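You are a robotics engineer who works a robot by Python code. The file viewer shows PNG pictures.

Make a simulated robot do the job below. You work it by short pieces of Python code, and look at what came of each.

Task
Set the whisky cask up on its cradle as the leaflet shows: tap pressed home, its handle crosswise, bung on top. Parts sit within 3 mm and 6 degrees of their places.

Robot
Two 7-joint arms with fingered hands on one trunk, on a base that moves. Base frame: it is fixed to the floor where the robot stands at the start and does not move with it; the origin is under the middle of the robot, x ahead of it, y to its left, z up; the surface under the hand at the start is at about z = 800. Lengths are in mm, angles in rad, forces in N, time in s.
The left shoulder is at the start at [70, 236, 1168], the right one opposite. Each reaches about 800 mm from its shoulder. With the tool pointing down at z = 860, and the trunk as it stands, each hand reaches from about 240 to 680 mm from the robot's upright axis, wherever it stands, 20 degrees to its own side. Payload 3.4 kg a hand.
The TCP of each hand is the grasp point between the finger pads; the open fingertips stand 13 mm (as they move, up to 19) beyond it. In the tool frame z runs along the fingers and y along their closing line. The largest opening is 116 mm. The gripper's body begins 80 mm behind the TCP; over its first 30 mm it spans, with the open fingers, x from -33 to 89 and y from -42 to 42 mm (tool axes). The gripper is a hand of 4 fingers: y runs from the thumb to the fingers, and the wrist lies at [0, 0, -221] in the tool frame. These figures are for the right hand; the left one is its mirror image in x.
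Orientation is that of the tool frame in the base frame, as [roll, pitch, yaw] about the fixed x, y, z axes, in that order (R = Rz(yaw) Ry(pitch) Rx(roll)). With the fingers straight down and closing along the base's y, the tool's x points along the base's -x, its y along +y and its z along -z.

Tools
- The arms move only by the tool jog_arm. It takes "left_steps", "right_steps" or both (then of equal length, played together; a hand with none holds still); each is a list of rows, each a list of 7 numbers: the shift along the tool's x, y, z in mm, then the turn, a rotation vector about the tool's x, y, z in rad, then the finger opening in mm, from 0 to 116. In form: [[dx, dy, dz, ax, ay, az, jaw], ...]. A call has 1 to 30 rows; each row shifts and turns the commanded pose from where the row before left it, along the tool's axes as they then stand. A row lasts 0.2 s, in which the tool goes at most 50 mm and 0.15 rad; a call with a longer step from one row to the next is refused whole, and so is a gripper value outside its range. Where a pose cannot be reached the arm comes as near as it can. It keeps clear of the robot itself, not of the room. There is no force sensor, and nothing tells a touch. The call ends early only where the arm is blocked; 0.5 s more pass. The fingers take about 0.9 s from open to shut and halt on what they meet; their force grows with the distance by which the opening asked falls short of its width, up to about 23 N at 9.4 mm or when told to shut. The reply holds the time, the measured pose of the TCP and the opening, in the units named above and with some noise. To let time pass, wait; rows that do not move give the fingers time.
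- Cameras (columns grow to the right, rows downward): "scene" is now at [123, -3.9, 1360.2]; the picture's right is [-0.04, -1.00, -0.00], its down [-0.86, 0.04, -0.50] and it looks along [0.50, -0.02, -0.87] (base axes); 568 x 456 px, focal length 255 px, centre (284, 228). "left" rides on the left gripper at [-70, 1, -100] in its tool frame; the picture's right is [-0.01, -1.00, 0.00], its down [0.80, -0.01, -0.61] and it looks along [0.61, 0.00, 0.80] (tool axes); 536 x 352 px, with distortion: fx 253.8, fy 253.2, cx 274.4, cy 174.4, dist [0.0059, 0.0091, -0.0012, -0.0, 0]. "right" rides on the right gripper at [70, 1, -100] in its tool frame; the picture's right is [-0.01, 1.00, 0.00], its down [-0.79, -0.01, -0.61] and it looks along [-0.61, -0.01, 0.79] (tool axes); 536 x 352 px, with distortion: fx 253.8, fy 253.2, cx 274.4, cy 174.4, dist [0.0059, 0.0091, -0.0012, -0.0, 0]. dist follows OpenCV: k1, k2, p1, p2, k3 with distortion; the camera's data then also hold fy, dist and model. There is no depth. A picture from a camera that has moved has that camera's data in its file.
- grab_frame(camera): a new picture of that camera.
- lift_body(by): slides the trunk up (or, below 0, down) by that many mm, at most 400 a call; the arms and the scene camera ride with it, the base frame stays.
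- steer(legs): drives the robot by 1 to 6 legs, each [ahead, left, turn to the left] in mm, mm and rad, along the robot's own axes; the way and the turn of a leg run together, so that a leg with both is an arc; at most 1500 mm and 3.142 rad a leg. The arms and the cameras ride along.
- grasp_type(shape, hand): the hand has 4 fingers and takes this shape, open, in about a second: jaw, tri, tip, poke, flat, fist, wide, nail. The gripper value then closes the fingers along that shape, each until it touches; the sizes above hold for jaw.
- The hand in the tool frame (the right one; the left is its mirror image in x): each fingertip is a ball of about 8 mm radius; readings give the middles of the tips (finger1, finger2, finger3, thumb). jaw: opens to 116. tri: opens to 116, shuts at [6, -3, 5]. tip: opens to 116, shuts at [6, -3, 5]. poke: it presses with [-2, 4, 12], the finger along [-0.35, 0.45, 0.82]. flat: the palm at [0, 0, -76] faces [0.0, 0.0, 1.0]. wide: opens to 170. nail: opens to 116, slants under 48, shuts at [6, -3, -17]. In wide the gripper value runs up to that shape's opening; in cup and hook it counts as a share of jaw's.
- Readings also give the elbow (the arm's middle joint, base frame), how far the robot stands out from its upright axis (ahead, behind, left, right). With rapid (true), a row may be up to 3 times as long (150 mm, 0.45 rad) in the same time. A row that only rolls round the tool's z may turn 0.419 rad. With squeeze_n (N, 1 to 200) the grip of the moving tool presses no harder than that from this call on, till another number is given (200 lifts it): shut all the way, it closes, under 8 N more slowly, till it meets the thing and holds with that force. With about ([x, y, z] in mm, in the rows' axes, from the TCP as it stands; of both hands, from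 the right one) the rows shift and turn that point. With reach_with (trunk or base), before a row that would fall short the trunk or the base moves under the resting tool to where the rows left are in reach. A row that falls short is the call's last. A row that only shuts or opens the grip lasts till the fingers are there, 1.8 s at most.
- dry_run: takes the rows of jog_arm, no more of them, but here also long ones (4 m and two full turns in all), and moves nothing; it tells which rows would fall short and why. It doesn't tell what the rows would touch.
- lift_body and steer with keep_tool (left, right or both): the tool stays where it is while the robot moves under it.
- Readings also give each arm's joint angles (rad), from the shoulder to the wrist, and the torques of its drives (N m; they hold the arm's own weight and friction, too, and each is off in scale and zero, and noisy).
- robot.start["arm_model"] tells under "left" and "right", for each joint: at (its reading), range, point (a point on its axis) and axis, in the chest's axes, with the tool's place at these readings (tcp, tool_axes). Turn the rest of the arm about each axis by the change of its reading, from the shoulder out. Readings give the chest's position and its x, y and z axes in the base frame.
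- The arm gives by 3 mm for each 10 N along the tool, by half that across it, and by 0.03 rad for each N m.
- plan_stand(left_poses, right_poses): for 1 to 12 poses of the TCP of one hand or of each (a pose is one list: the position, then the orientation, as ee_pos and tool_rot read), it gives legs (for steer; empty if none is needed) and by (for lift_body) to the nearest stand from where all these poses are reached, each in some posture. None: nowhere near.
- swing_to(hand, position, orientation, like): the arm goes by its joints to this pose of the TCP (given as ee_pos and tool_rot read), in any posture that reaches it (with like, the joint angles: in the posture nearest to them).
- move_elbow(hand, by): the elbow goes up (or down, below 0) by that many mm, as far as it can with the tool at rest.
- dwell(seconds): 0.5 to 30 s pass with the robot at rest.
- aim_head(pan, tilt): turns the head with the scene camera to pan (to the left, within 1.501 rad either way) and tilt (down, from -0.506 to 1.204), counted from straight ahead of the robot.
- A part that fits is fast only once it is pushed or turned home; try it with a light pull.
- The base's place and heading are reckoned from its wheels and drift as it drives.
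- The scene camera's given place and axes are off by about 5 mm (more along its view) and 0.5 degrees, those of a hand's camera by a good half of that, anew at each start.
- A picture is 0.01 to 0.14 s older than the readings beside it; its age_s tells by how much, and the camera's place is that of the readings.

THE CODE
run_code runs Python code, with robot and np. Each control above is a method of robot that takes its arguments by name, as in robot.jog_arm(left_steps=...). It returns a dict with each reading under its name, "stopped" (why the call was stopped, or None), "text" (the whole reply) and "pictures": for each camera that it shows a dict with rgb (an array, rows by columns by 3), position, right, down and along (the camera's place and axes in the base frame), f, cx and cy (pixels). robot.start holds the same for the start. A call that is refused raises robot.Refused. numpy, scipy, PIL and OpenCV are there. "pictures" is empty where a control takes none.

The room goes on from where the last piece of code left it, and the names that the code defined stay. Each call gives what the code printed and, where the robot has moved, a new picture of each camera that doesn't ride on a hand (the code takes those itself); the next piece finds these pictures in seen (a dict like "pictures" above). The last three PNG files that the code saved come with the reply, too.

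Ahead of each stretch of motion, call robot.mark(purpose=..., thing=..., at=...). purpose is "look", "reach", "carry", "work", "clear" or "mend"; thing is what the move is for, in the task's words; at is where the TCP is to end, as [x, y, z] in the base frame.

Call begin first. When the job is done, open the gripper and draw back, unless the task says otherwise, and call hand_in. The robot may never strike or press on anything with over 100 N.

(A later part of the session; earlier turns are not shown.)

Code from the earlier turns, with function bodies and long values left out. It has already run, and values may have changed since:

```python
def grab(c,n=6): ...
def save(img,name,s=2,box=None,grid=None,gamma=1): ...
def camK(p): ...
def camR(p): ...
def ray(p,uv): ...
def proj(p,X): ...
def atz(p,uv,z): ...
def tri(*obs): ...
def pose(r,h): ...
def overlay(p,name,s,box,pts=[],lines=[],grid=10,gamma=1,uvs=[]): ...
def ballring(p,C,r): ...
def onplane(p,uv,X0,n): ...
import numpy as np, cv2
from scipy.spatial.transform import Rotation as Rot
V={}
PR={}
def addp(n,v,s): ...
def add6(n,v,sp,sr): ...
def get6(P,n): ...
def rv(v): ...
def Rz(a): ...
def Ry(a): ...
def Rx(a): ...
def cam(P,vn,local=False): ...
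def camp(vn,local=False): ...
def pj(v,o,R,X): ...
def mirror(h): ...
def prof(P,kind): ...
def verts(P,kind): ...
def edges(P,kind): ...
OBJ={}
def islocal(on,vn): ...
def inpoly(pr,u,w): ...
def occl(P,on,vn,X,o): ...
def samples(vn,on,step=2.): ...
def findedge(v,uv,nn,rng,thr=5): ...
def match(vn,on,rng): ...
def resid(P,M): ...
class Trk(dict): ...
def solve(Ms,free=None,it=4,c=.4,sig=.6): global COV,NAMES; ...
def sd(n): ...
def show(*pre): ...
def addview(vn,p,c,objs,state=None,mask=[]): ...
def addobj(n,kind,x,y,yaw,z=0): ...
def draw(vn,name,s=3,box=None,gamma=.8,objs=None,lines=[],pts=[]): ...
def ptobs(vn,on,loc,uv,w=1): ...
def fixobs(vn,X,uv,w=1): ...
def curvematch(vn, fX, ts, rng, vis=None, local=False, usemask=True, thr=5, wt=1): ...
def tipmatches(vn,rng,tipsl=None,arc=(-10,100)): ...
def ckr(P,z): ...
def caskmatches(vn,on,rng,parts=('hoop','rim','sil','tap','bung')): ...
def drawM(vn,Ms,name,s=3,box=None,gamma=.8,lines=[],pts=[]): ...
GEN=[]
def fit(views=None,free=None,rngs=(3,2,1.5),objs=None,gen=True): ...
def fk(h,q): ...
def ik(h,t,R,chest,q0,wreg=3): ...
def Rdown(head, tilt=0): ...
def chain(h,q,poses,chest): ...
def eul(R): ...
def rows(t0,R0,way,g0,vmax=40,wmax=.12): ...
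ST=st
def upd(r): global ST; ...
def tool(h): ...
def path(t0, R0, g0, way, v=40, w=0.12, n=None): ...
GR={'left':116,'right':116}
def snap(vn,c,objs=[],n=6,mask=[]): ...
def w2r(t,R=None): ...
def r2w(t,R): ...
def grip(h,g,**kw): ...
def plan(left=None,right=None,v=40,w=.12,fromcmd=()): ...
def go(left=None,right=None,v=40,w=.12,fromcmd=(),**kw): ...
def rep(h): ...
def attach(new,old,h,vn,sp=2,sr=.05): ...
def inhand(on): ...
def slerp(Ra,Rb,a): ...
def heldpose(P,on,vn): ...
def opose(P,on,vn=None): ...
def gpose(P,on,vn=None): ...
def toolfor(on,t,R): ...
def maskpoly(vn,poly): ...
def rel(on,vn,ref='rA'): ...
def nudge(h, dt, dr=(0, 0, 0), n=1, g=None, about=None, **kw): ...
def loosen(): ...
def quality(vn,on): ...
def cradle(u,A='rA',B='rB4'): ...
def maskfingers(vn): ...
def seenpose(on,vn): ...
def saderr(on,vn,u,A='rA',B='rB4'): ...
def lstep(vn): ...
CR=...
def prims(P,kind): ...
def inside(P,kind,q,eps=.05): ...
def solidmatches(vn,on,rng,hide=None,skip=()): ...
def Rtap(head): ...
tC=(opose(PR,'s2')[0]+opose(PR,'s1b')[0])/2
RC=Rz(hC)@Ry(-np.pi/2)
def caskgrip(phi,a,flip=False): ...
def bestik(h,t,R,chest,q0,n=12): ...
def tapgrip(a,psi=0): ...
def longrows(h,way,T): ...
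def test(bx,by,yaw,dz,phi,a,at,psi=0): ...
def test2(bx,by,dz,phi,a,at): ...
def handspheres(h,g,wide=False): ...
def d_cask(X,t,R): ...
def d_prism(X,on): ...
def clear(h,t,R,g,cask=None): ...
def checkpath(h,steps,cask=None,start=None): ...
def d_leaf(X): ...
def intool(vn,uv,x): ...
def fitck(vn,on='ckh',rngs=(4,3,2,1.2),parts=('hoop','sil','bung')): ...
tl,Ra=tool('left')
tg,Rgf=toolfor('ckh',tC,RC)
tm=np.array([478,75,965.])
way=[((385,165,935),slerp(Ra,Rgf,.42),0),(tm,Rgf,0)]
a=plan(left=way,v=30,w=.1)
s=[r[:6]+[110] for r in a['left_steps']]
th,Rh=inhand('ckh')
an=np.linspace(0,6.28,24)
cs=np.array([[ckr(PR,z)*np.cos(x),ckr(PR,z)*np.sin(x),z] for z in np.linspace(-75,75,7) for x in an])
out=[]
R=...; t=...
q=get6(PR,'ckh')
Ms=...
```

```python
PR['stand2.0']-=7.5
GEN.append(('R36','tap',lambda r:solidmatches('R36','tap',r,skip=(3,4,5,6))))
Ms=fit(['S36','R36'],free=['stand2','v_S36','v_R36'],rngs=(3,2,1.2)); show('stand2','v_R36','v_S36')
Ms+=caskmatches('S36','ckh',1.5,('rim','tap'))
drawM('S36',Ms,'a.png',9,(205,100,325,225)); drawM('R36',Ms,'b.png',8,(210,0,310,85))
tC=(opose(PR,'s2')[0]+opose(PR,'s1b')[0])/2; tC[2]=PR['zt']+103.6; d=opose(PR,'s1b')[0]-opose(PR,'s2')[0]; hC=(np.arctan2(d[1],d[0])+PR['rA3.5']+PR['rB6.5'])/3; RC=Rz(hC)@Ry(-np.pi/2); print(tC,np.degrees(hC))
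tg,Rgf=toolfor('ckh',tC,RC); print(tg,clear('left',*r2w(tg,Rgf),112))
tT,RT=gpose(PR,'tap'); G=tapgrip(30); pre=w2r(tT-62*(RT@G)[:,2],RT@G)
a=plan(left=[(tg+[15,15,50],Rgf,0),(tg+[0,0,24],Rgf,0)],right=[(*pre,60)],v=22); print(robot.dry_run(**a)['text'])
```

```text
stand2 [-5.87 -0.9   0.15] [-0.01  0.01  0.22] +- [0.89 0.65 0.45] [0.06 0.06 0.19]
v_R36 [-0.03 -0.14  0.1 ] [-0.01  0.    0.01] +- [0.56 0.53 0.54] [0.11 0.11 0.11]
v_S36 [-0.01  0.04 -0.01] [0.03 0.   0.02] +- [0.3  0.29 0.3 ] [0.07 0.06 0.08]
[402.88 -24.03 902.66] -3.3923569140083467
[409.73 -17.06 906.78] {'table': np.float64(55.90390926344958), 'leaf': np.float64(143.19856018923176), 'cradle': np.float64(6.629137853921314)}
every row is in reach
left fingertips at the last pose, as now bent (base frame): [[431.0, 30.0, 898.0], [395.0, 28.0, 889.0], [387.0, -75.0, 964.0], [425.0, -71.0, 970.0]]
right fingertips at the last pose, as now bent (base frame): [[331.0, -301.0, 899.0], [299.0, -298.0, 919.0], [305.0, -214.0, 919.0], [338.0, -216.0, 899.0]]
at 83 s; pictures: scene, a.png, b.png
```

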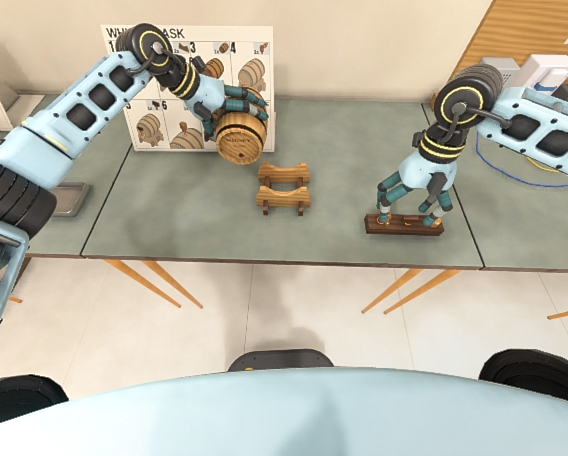

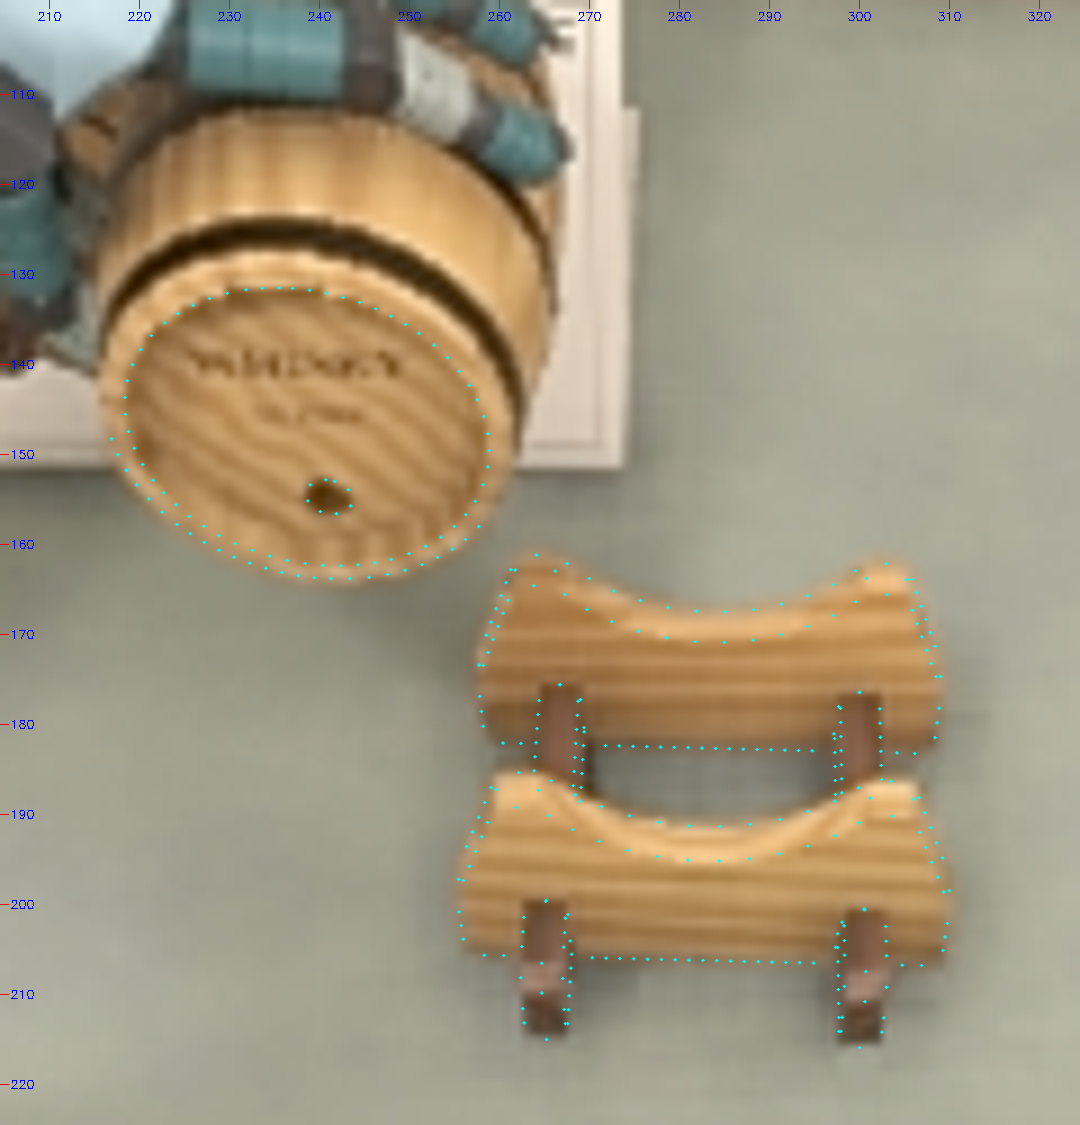

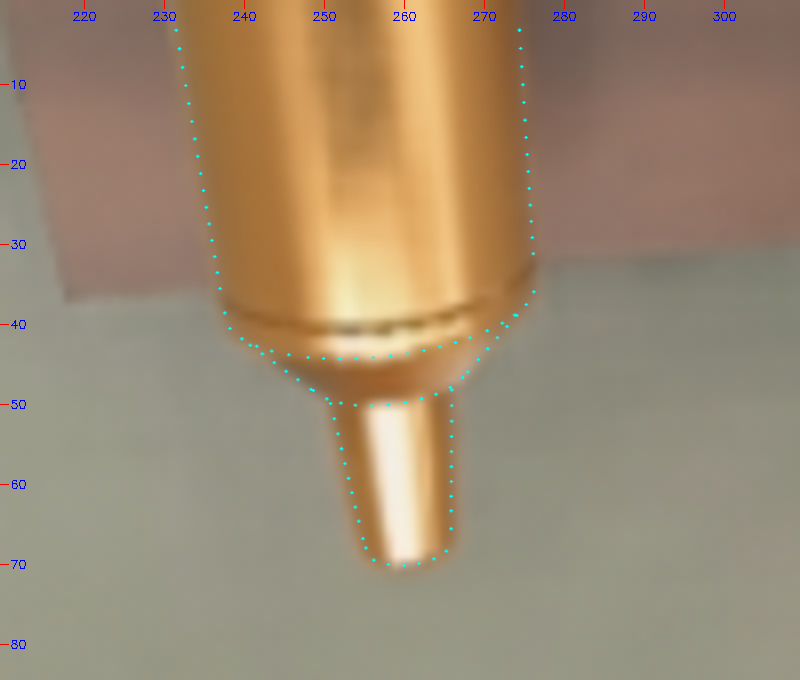

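```python
robot.mark(purpose='reach',thing='tap',at=list(w2r(tT)))
upd(robot.grasp_type(shape='tri',hand='right')); GR['right']=ST['right_grip_width']; print(ST['right_grip_width'],ST['right_fingertips'])
robot.mark(purpose='carry',thing='cask',at=list(tg))
go(left=[(tg+[15,15,50],Rgf,0),(tg+[0,0,24],Rgf,0)],right=[(*pre,50)],v=22); print(ST['right_fingertips'])
snap('L37','left',[]); Ms=fitck('L37'); snap('S37','scene',['s2','rA3','rB6']); snap('R37','right',[]); loosen()
Ms+=caskmatches('S37','ckh',1.5,('rim','tap'))+solidmatches('R37','tap',2,skip=(5,6))
drawM('S37',Ms,'a.png',9,(225,110,345,225)); drawM('R37',Ms,'b.png',2.5); drawM('L37',Ms,'c.png',2)
```

```text
115.2 [[19.4, 65.1, 5.8], [-18.6, 64.7, 4.9], [-19.5, -65.7, 4.6], [18.9, -65.6, 4.9]]
left 7 rows, err [-0.25  0.99  0.92] [-0.09  0.14  0.1 ]
  left at [409.48 -16.06 931.7 ] w 110.2 q [1.18, 0.464, -1.215, 1.491, -1.756, 1.082, -0.651] tau [17.17, -0.28, 7.62, 2.87, 0.31, -1.29, 0.01] t 86.7
right 7 rows, err [-0.09 -0.97 -0.53] [ 0.18 -0.   -0.13]
  right at [ 321.96 -258.5   911.58] w 49.8 q [1.443, 0.677, -1.559, 1.159, -1.349, 1.904, -0.974] tau [12.05, 1.18, 5.76, 0.04, 0.18, 0.26, -0.09] t 86.7
[[19.1, 33.5, 5.3], [-18.3, 33.7, 5.5], [-19.1, -32.5, 4.0], [19.1, -32.8, 5.1]]
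ckh [ 2.22 -2.74  6.77] [ 0.64 -0.86 -0.04] +- [0.05 0.03 0.03] [0.06 0.04 0.04]
resid 0.17 626
at 87 s; pictures: scene, a.png, b.png, c.png
```

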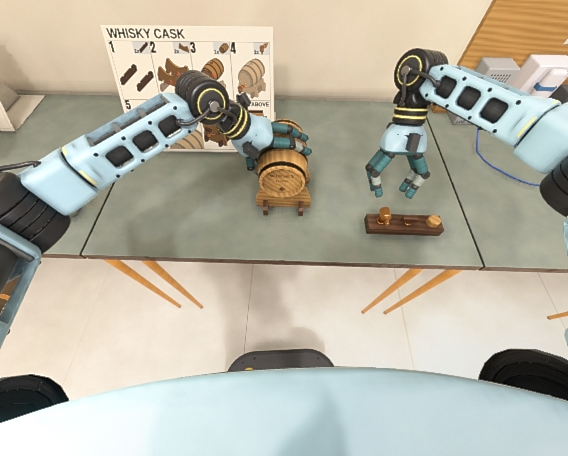

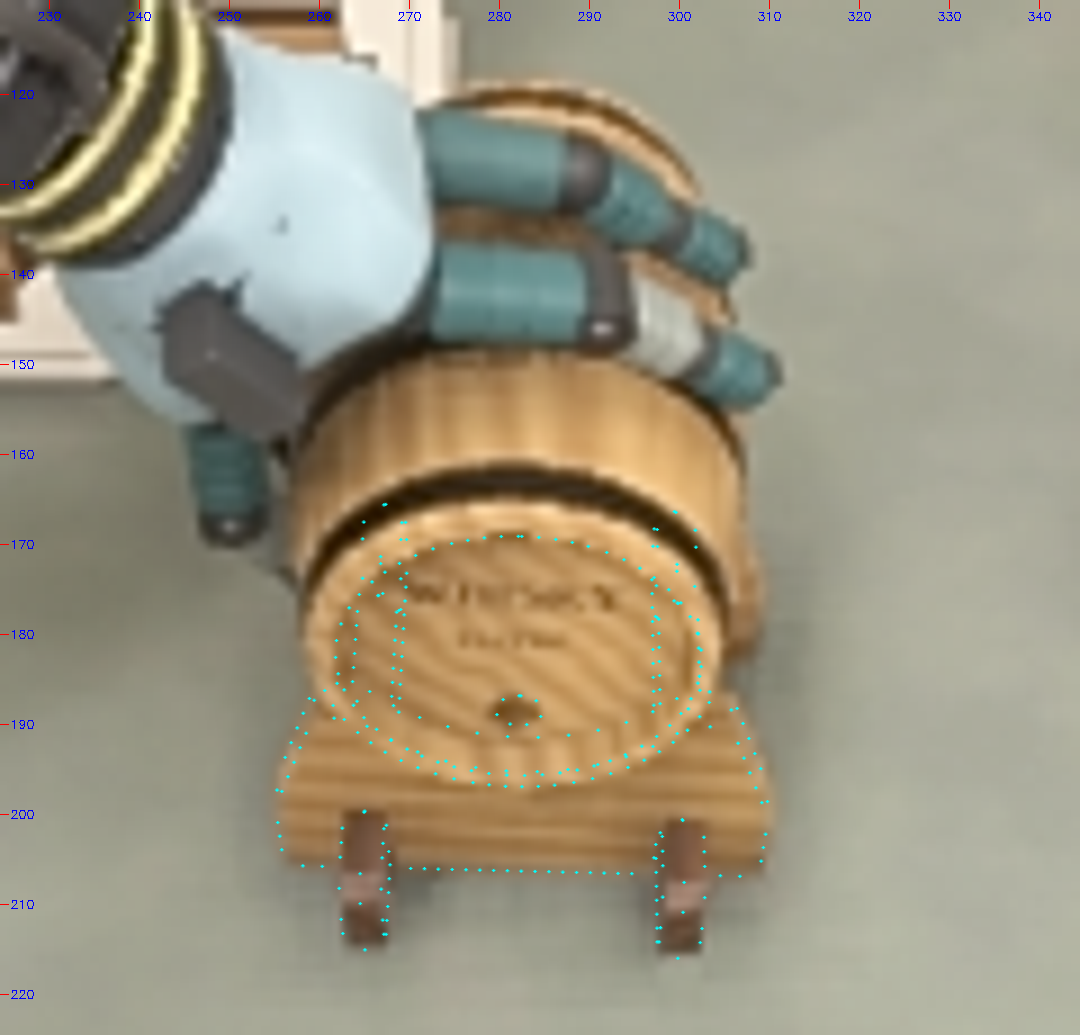

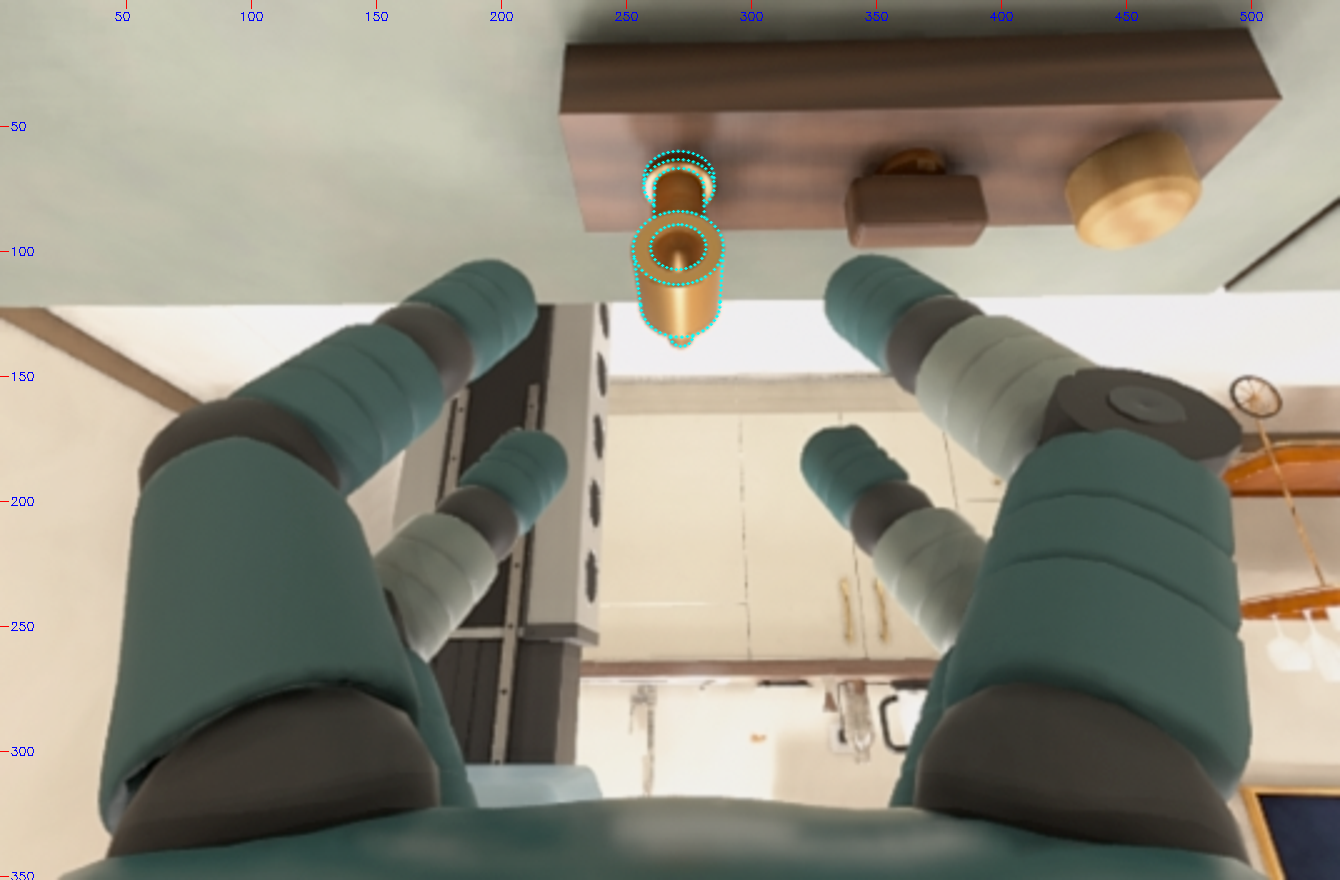

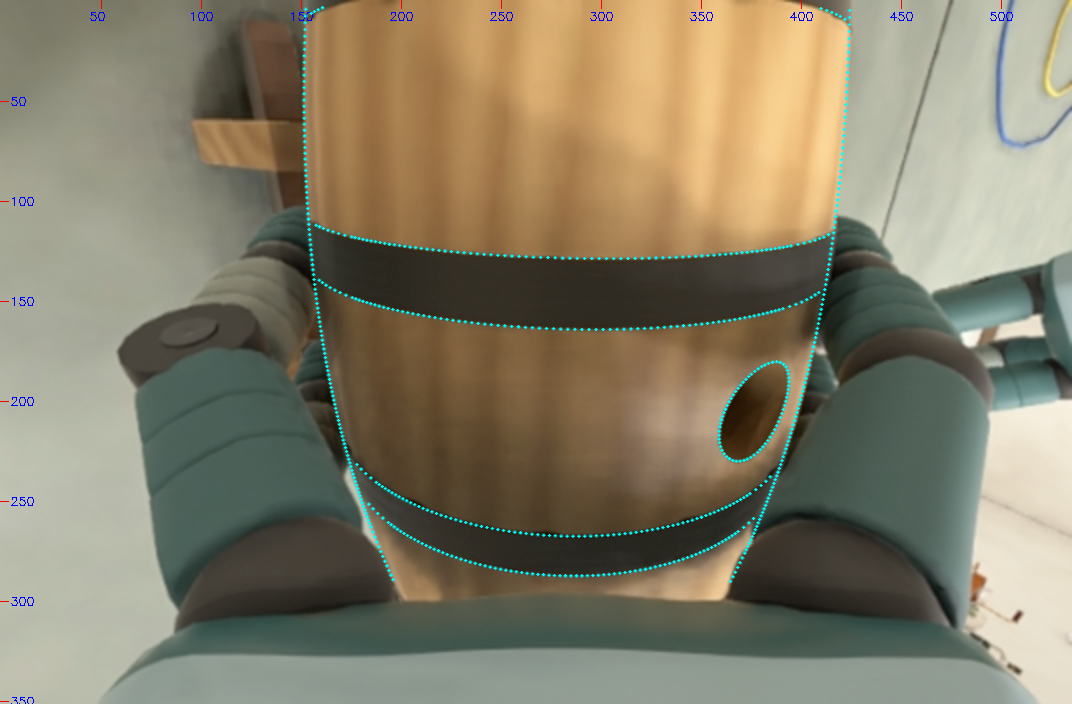

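```python
def leftcr(vn):
    V[vn]['objs']=['s1b','rA3']; m0=V[vn]['mask'].copy(); V[vn]['mask'][:,147:]=True; V[vn]['mask'][100:]=True; loosen()
    Ms=fit([vn],free=['v_'+vn],rngs=(4,3,2,1.2),gen=False); show('v_'+vn)
    t,R=seenpose('ckh',vn); e=Rz(hC).T@(t-tC); er=np.degrees(Rot.from_matrix(R@RC.T).as_rotvec()); print('cask error',e,er); return t-tC,er,t
GEN.append(('R37','tap',lambda r:solidmatches('R37','tap',r,skip=(5,6))))
V['S37']['mask'][:198,260:306]=True
leftcr('L37')
Ms=fit(['S36','R36','R37','S37','L37','L30','R30','L11','S2','S31'],free=['stand2','v_S36','v_R36','v_R37','v_S37','v_L37','tap','t_'],rngs=(2,1.2),objs=CR+['tap']); show('stand2','v_L37','v_R37','tap','t_')
e,er,tt=leftcr('L37'); draw('L37','a.png',7,(80,0,170,110))
if np.abs(e[:2]).max()<5:
    nudge('left',-e+[0,0,5],-er,3,about=w2r(tt))
    snap('L38','left',[]); fitck('L38'); e,er,tt=leftcr('L38'); draw('L38','b.png',7,(60,0,170,120))
```

```text
v_L37 [ 0.66  1.59 -0.42] [ 0.11 -0.13  0.02] +- [0.29 0.27 0.5 ] [0.08 0.09 0.1 ]
cask error [ 0.7   2.7  24.23] [-0.08 -0.11  0.14]
stand2 [-5.76 -0.31 -0.07] [-0.03 -0.    0.31] +- [0.46 0.37 0.37] [0.05 0.05 0.11]
v_L37 [ 0.61  1.06 -0.34] [ 0.06 -0.12  0.01] +- [0.47 0.42 0.52] [0.08 0.1  0.1 ]
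v_R37 [-0.23 -0.54 -0.12] [-0.03  0.01  0.06] +- [0.48 0.41 0.44] [0.1 0.1 0.1]
tap [ 286.26 -256.48  858.66] [-0.1   0.12 -0.19] +- [0.17 0.1  0.11] [0.17 0.21 0.23]
t_b0=12.17(0.22) t_b1=11.96(0.21) t_b2=17.18(0.34) t_b3=29.76(0.30) t_rb=11.21(0.05) t_rc=6.01(0.43) t_rp0=4.76(0.18) t_rp1=3.82(0.13) t_f0=30.38(0.16) t_f1=34.14(0.20) t_rn=7.24(0.07) t_rf=9.75(0.09) t_s0=50.00(2.00) t_s1=54.00(2.00) t_rs=5.80(2.00) t_rt=4.00(2.00) t_ro=7.12(0.11)
v_L37 [ 0.62  1.06 -0.34] [ 0.06 -0.12  0.01] +- [0.29 0.27 0.5 ] [0.07 0.09 0.1 ]
cask error [ 0.77  2.74 24.16] [-0.14 -0.12  0.22]
moved [  0.09  -2.27 -19.51] [-0.04  0.05 -0.12]
  left at [409.57 -18.34 912.19] w 110.2 q [1.152, 0.454, -1.232, 1.473, -1.775, 1.049, -0.661] tau [16.32, -0.34, 7.68, 3.34, 0.25, -1.37, 0.02] t 87.9
ckh [ 2.2  -2.74  6.78] [ 0.66 -0.89 -0.05] +- [0.05 0.03 0.03] [0.06 0.04 0.04]
resid 0.16 625
v_L38 [-0.18  0.13 -0.25] [ 0.03 -0.05  0.02] +- [0.25 0.22 0.46] [0.07 0.09 0.1 ]
cask error [ 0.18 -0.58  4.83] [-0.24 -0.02  0.14]
at 88 s; pictures: scene, a.png, b.png
```

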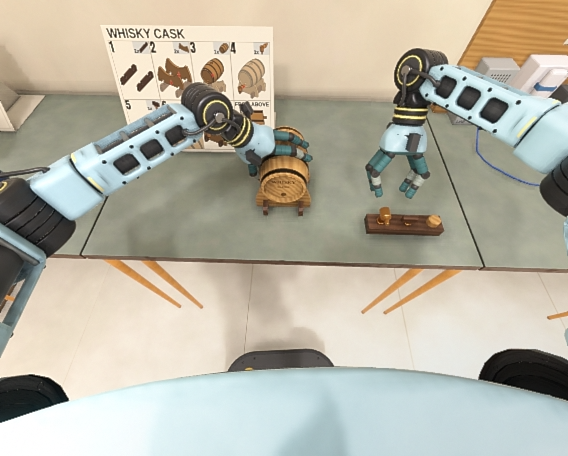

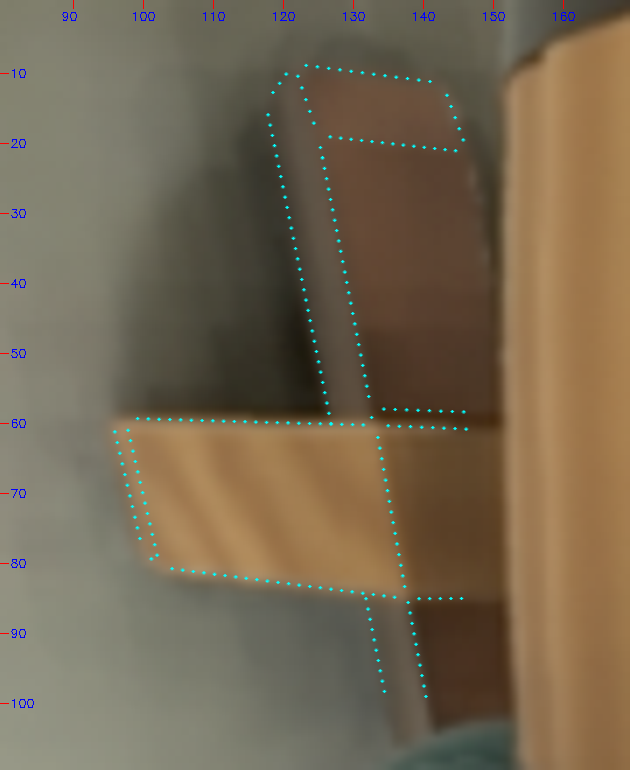

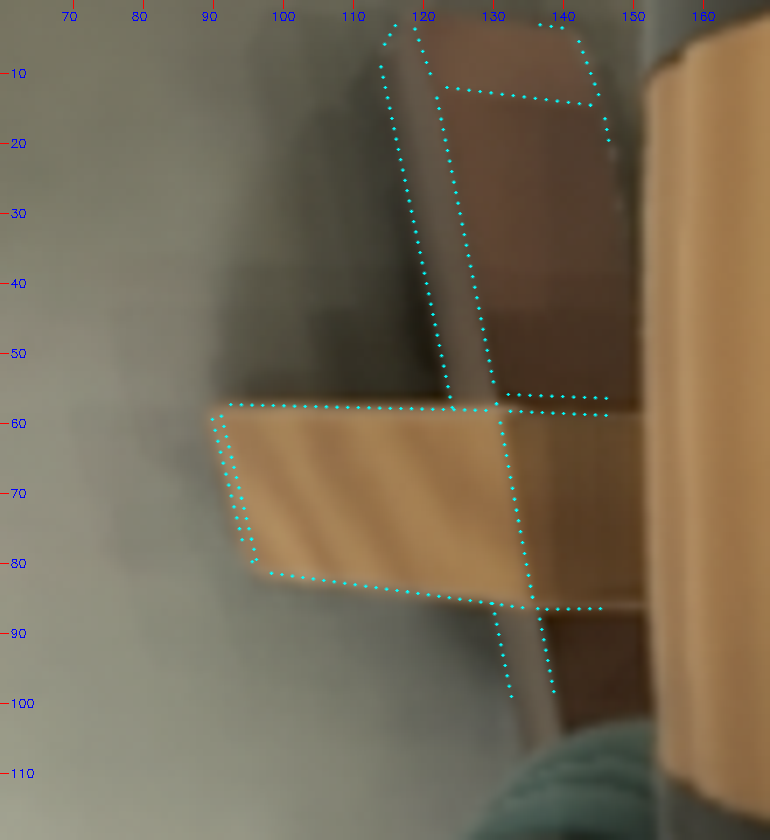

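```python
nudge('left',[-.2,.5,-7.2],(.2,0,-.1),2,about=w2r(tt))
snap('L39','left',[]); fitck('L39'); e,er,tt=leftcr('L39'); draw('L39','b.png',7,(60,0,170,120))
# models of handle and bung from the right camera's picture
for k,v in dict(f=3,rf=8.5,s0=11,s1=14,rs=6,rt=4.5,T=10,L=36,H=21,c=2).items(): addp('h_'+k,v,2)
for k,v in dict(h1=12,h2=14,r0=14,r1=14.5,r2=12.5,s0=10,s1=14,rs=9,rt=7).items(): addp('b_'+k,v,2)
zh=858.66-34.1
OBJ['hd']=dict(kind='handle',R0=Rz(np.radians(-4))); add6('hd',[281.3,-321.3,zh,0,0,0],[5,5,.3],[.005,.005,.1])
OBJ['bg']=dict(kind='bung',R0=np.eye(3)); add6('bg',[276.6,-383.5,zh,0,0,0],[5,5,.3],[.005,.005,0])
Ms=solidmatches('R37','hd',2,skip=(1,2))+solidmatches('R37','bg',2,skip=(2,3))
drawM('R37',Ms,'a.png',8,(325,35,495,115))
```

```text
moved [ 0.41  0.44 -3.47] [ 0.36 -0.21 -0.3 ]
  left at [409.99 -17.89 908.72] w 110.2 q [1.148, 0.447, -1.237, 1.459, -1.775, 1.045, -0.675] tau [12.34, -0.8, 4.6, 2.91, 0.47, -0.33, -0.12] t 88.7
ckh [ 2.1  -2.96  6.66] [ 0.72 -1.03 -0.05] +- [0.05 0.03 0.03] [0.06 0.04 0.04]
resid 0.18 615
v_L39 [ 0.1   0.42 -0.61] [0.02 0.01 0.04] +- [0.26 0.29 0.53] [0.08 0.09 0.1 ]
cask error [0.79 0.08 1.27] [ 0.05 -0.28 -0.08]
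at 89 s; pictures: scene, b.png, a.png
```

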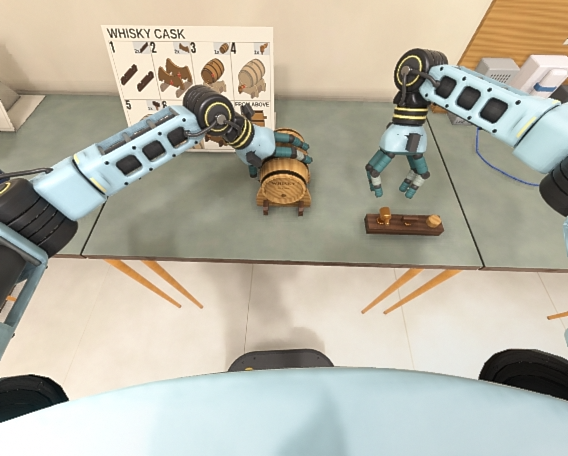

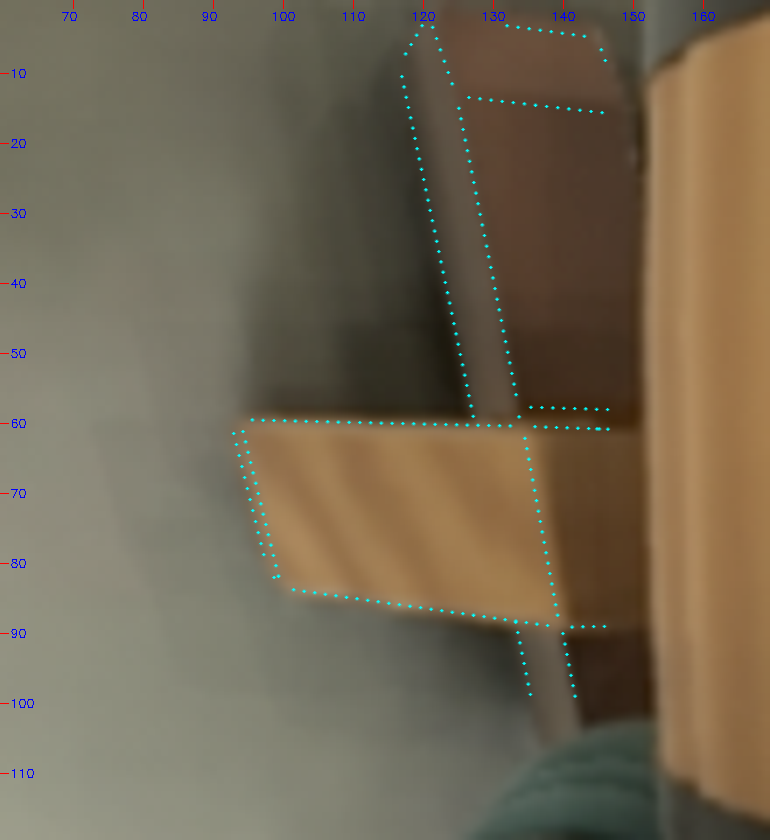

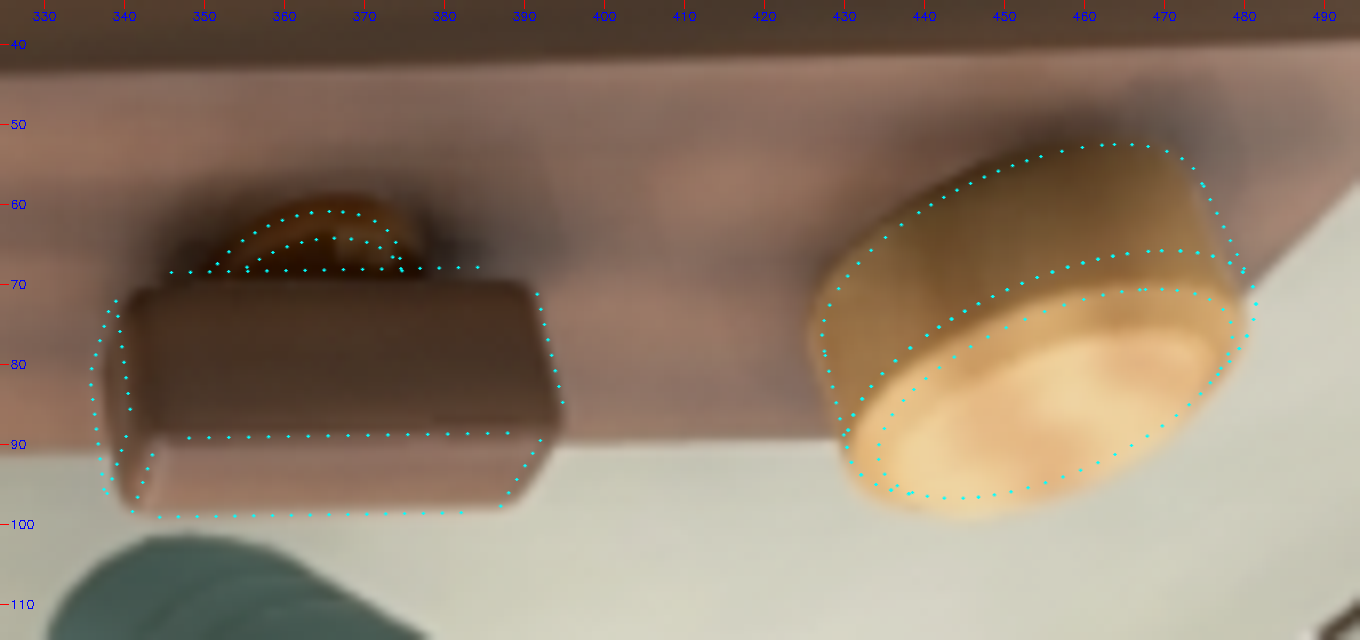

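```python
for vn in ['R37']:
    GEN.append((vn,'hd',lambda r,vn=vn:solidmatches(vn,'hd',r,skip=(1,2)))); GEN.append((vn,'bg',lambda r,vn=vn:solidmatches(vn,'bg',r,skip=(2,3))))
tT,RT=gpose(PR,'tap'); G=tapgrip(30); Rt=RT@G; PIN=np.array([19.,0,5])
tg,Rg_=w2r(tT+RT@[-.5,0,0]-Rt@PIN,Rt); print(tg)
robot.mark(purpose='reach',thing='tap',at=list(tg))
go(right=[(tg-18*Rg_[:,2],Rg_,42)],v=20)
snap('R40','right',[]); loosen(); GEN.append(('R40','tap',lambda r:solidmatches('R40','tap',r,skip=(5,6))))
GEN.append(('R40','hd',lambda r:solidmatches('R40','hd',r,skip=(1,2)))); GEN.append(('R40','bg',lambda r:solidmatches('R40','bg',r,skip=(2,3))))
Ms=fit(['R40'],free=['v_R40'],rngs=(3,2,1.2),objs=['tap']); show('v_R40')
def truetool(vn):
    h=V[vn]['cam']; t,R=V[vn]['tool'][h]; o,Rc=cam(PR,vn,True); o2,Rc2=cam(PR,vn); Q=Rc2@Rc.T; return Q@(t-o)+o2,Q@R
t,R=truetool('R40'); print('tap in tool',R.T@(tT-t),np.degrees(Rot.from_matrix(R@Rt.T).as_rotvec()),ST['right_fingertips'])
drawM('R40',Ms,'a.png',2.5)
```

```text
[ 276.74 -254.49  872.96]
right 3 rows, err [-0.27 -2.1   0.9 ] [-0.39  0.19  0.29]
  right at [ 285.47 -257.29  889.42] w 42.2 q [1.389, 0.784, -1.566, 1.367, -1.351, 1.841, -0.881] tau [10.97, 1.25, 6.23, 0.37, 0.25, 0.35, -0.07] t 90.0
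v_R40 [-0.54  0.11 -0.71] [ 0.01 -0.01 -0.01] +- [0.26 0.22 0.23] [0.09 0.09 0.1 ]
tap in tool [19.95 -2.19 23.19] [-0.38  0.18  0.28] [[18.9, 28.3, 4.3], [-19.1, 28.6, 4.8], [-18.5, -28.8, 3.7], [18.7, -29.0, 5.1]]
at 90 s; pictures: scene, a.png
```

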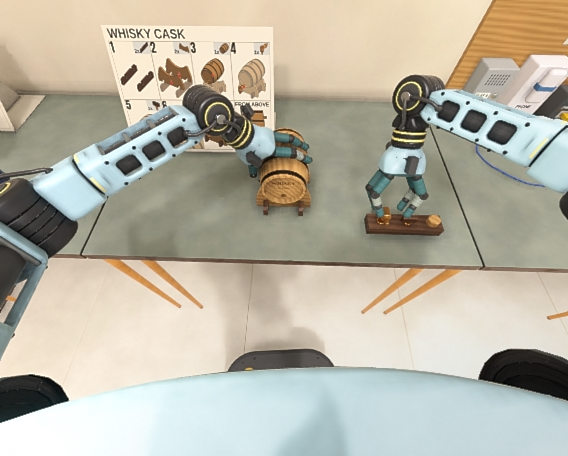

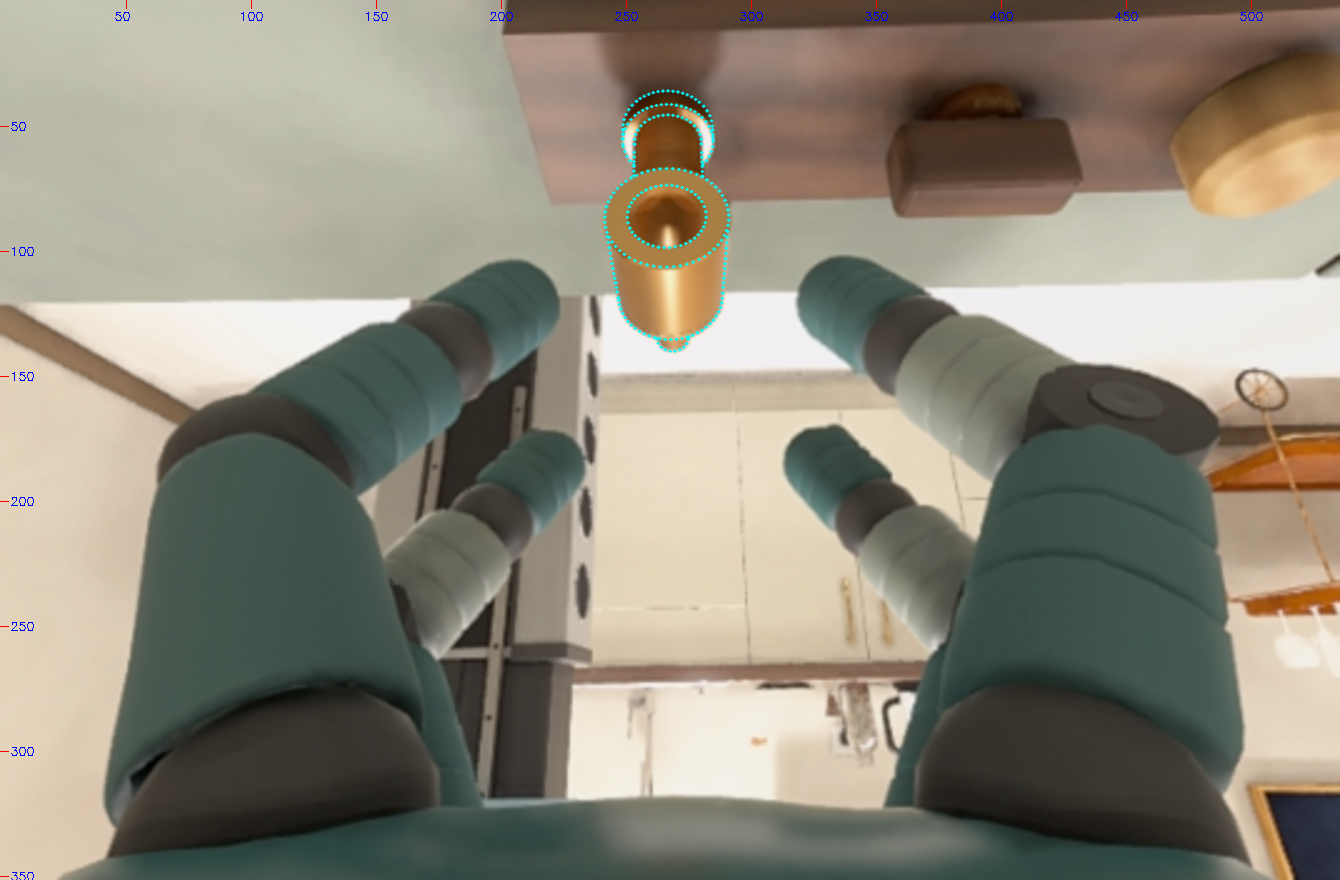

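```python
t,R=tool('right'); nudge('right',R@[.7,-2.0,18.3],(0,0,0),2,g=36)
snap('R41','right',[]); loosen(); GEN.append(('R41','tap',lambda r:solidmatches('R41','tap',r,skip=(5,6))))
Ms=fit(['R41'],free=['v_R41'],rngs=(3,2,1.2),objs=['tap']); t,R=truetool('R41'); p=R.T@(tT-t); print('tap in tool',p)
if np.abs(p-[19.2,0,5]).max()<1.8:
    grip('right',0,squeeze_n=200)
    snap('R42','right',[]); attach('taph','tap','right','R42',2,.1)
    for r in (4,3,2,1.2):
        Ms=solidmatches('R42','taph',r,skip=(5,6)); solve(Ms,['taph'],c=max(.4,r/3))
    show('taph'); drawM('R42',Ms,'a.png',4,(150,30,400,250))
```

```text
moved [ -7.83   4.45 -17.64] [ 0.13  0.07 -0.23]
  right at [ 277.64 -252.83  871.78] w 34.7 q [1.358, 0.794, -1.574, 1.396, -1.363, 1.805, -0.871] tau [10.79, 1.62, 6.1, 0.41, 0.19, 0.2, -0.08] t 91.0
tap in tool [19.28  0.35  3.93]
  right at [ 277.64 -252.99  871.6 ] w 11.9 q [1.356, 0.796, -1.574, 1.396, -1.363, 1.803, -0.871] tau [11.01, 1.1, 6.21, 0.08, 0.21, 0.32, -0.09] t 92.5
[[19.3, 18.8, 5.5], [-20.1, 8.2, 4.8], [-19.3, -5.6, 4.8], [18.9, -18.7, 5.5]]
taph [19.33  0.39  3.41] [ 0.53 -0.25  0.44] +- [0.09 0.04 0.22] [0.16 0.16 0.23]
at 93 s; pictures: scene, a.png
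```

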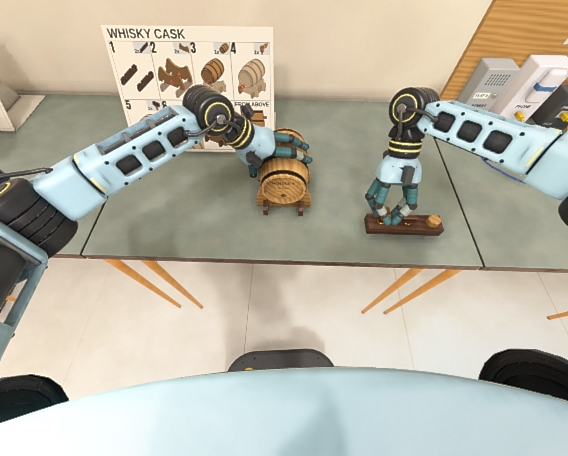

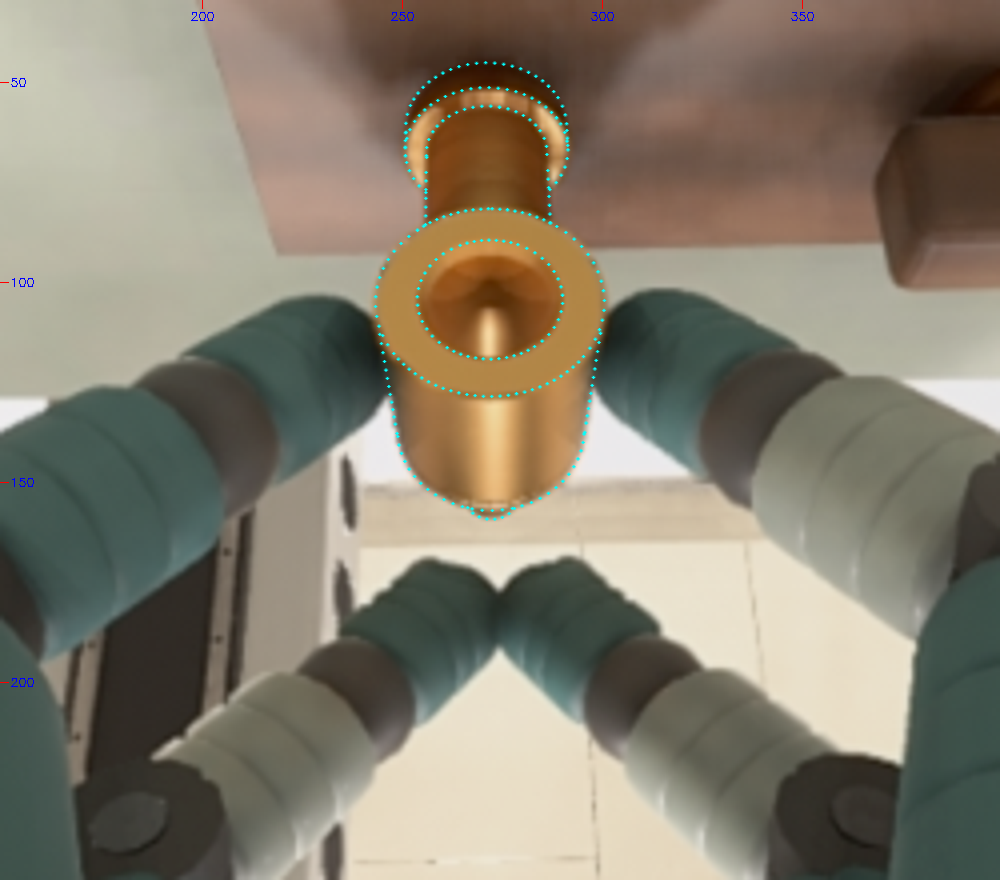

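```python
robot.mark(purpose='carry',thing='tap',at=[300,-15,860])
nudge('right',[0,0,38],(0,0,0),4); print(ST['right_fingertips'])
def fitheld(vn,on,rngs=(4,3,2,1.2),skip=(),free=[],sp=2,sr=.1):
    add6(on,get6(PR,on),sp,sr)
    for r in rngs:
        Ms=solidmatches(vn,on,r,skip=skip); solve(Ms,[on]+free,c=max(.4,r/3))
    show(on); print('resid',np.median(np.abs(np.concatenate([resid(PR,M) for M in Ms]))).round(2),sum(len(M['w']) for M in Ms)); return Ms
snap('R43','right',[]); Ms=fitheld('R43','taph',skip=(5,6)); snap('S43','scene',[])
Ms=solidmatches('R43','taph',2)
drawM('R43',Ms,'a.png',7,(210,10,340,175)); save(V['R43']['p'],'b.png',7,(210,10,340,175),10,.8)
overlay(camp('S43'),'c.png',12,(355,180,425,240),pts=[gpose(PR,'taph','S43')[0]+gpose(PR,'taph','S43')[1]@[x,0,0] for x in (0,34,44,54,64)])
```

```text
moved [ 0.01 -0.12 39.15] [ 0.08 -0.03  0.1 ]
  right at [ 277.65 -253.1   910.75] w 12.7 q [1.414, 0.819, -1.541, 1.438, -1.325, 1.876, -0.831] tau [11.63, 0.44, 6.47, -0.08, 0.26, 0.39, -0.06] t 93.9
[[19.6, 14.3, 4.3], [-18.8, 5.9, 3.7], [-19.8, -3.6, 4.6], [19.4, -14.9, 3.2]]
taph [21.97  0.35 -1.9 ] [ 1.72 -3.46  0.15] +- [0.13 0.06 0.29] [0.21 0.2  0.3 ]
resid 0.44 182
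at 94 s; pictures: scene, a.png, b.png, c.png
```

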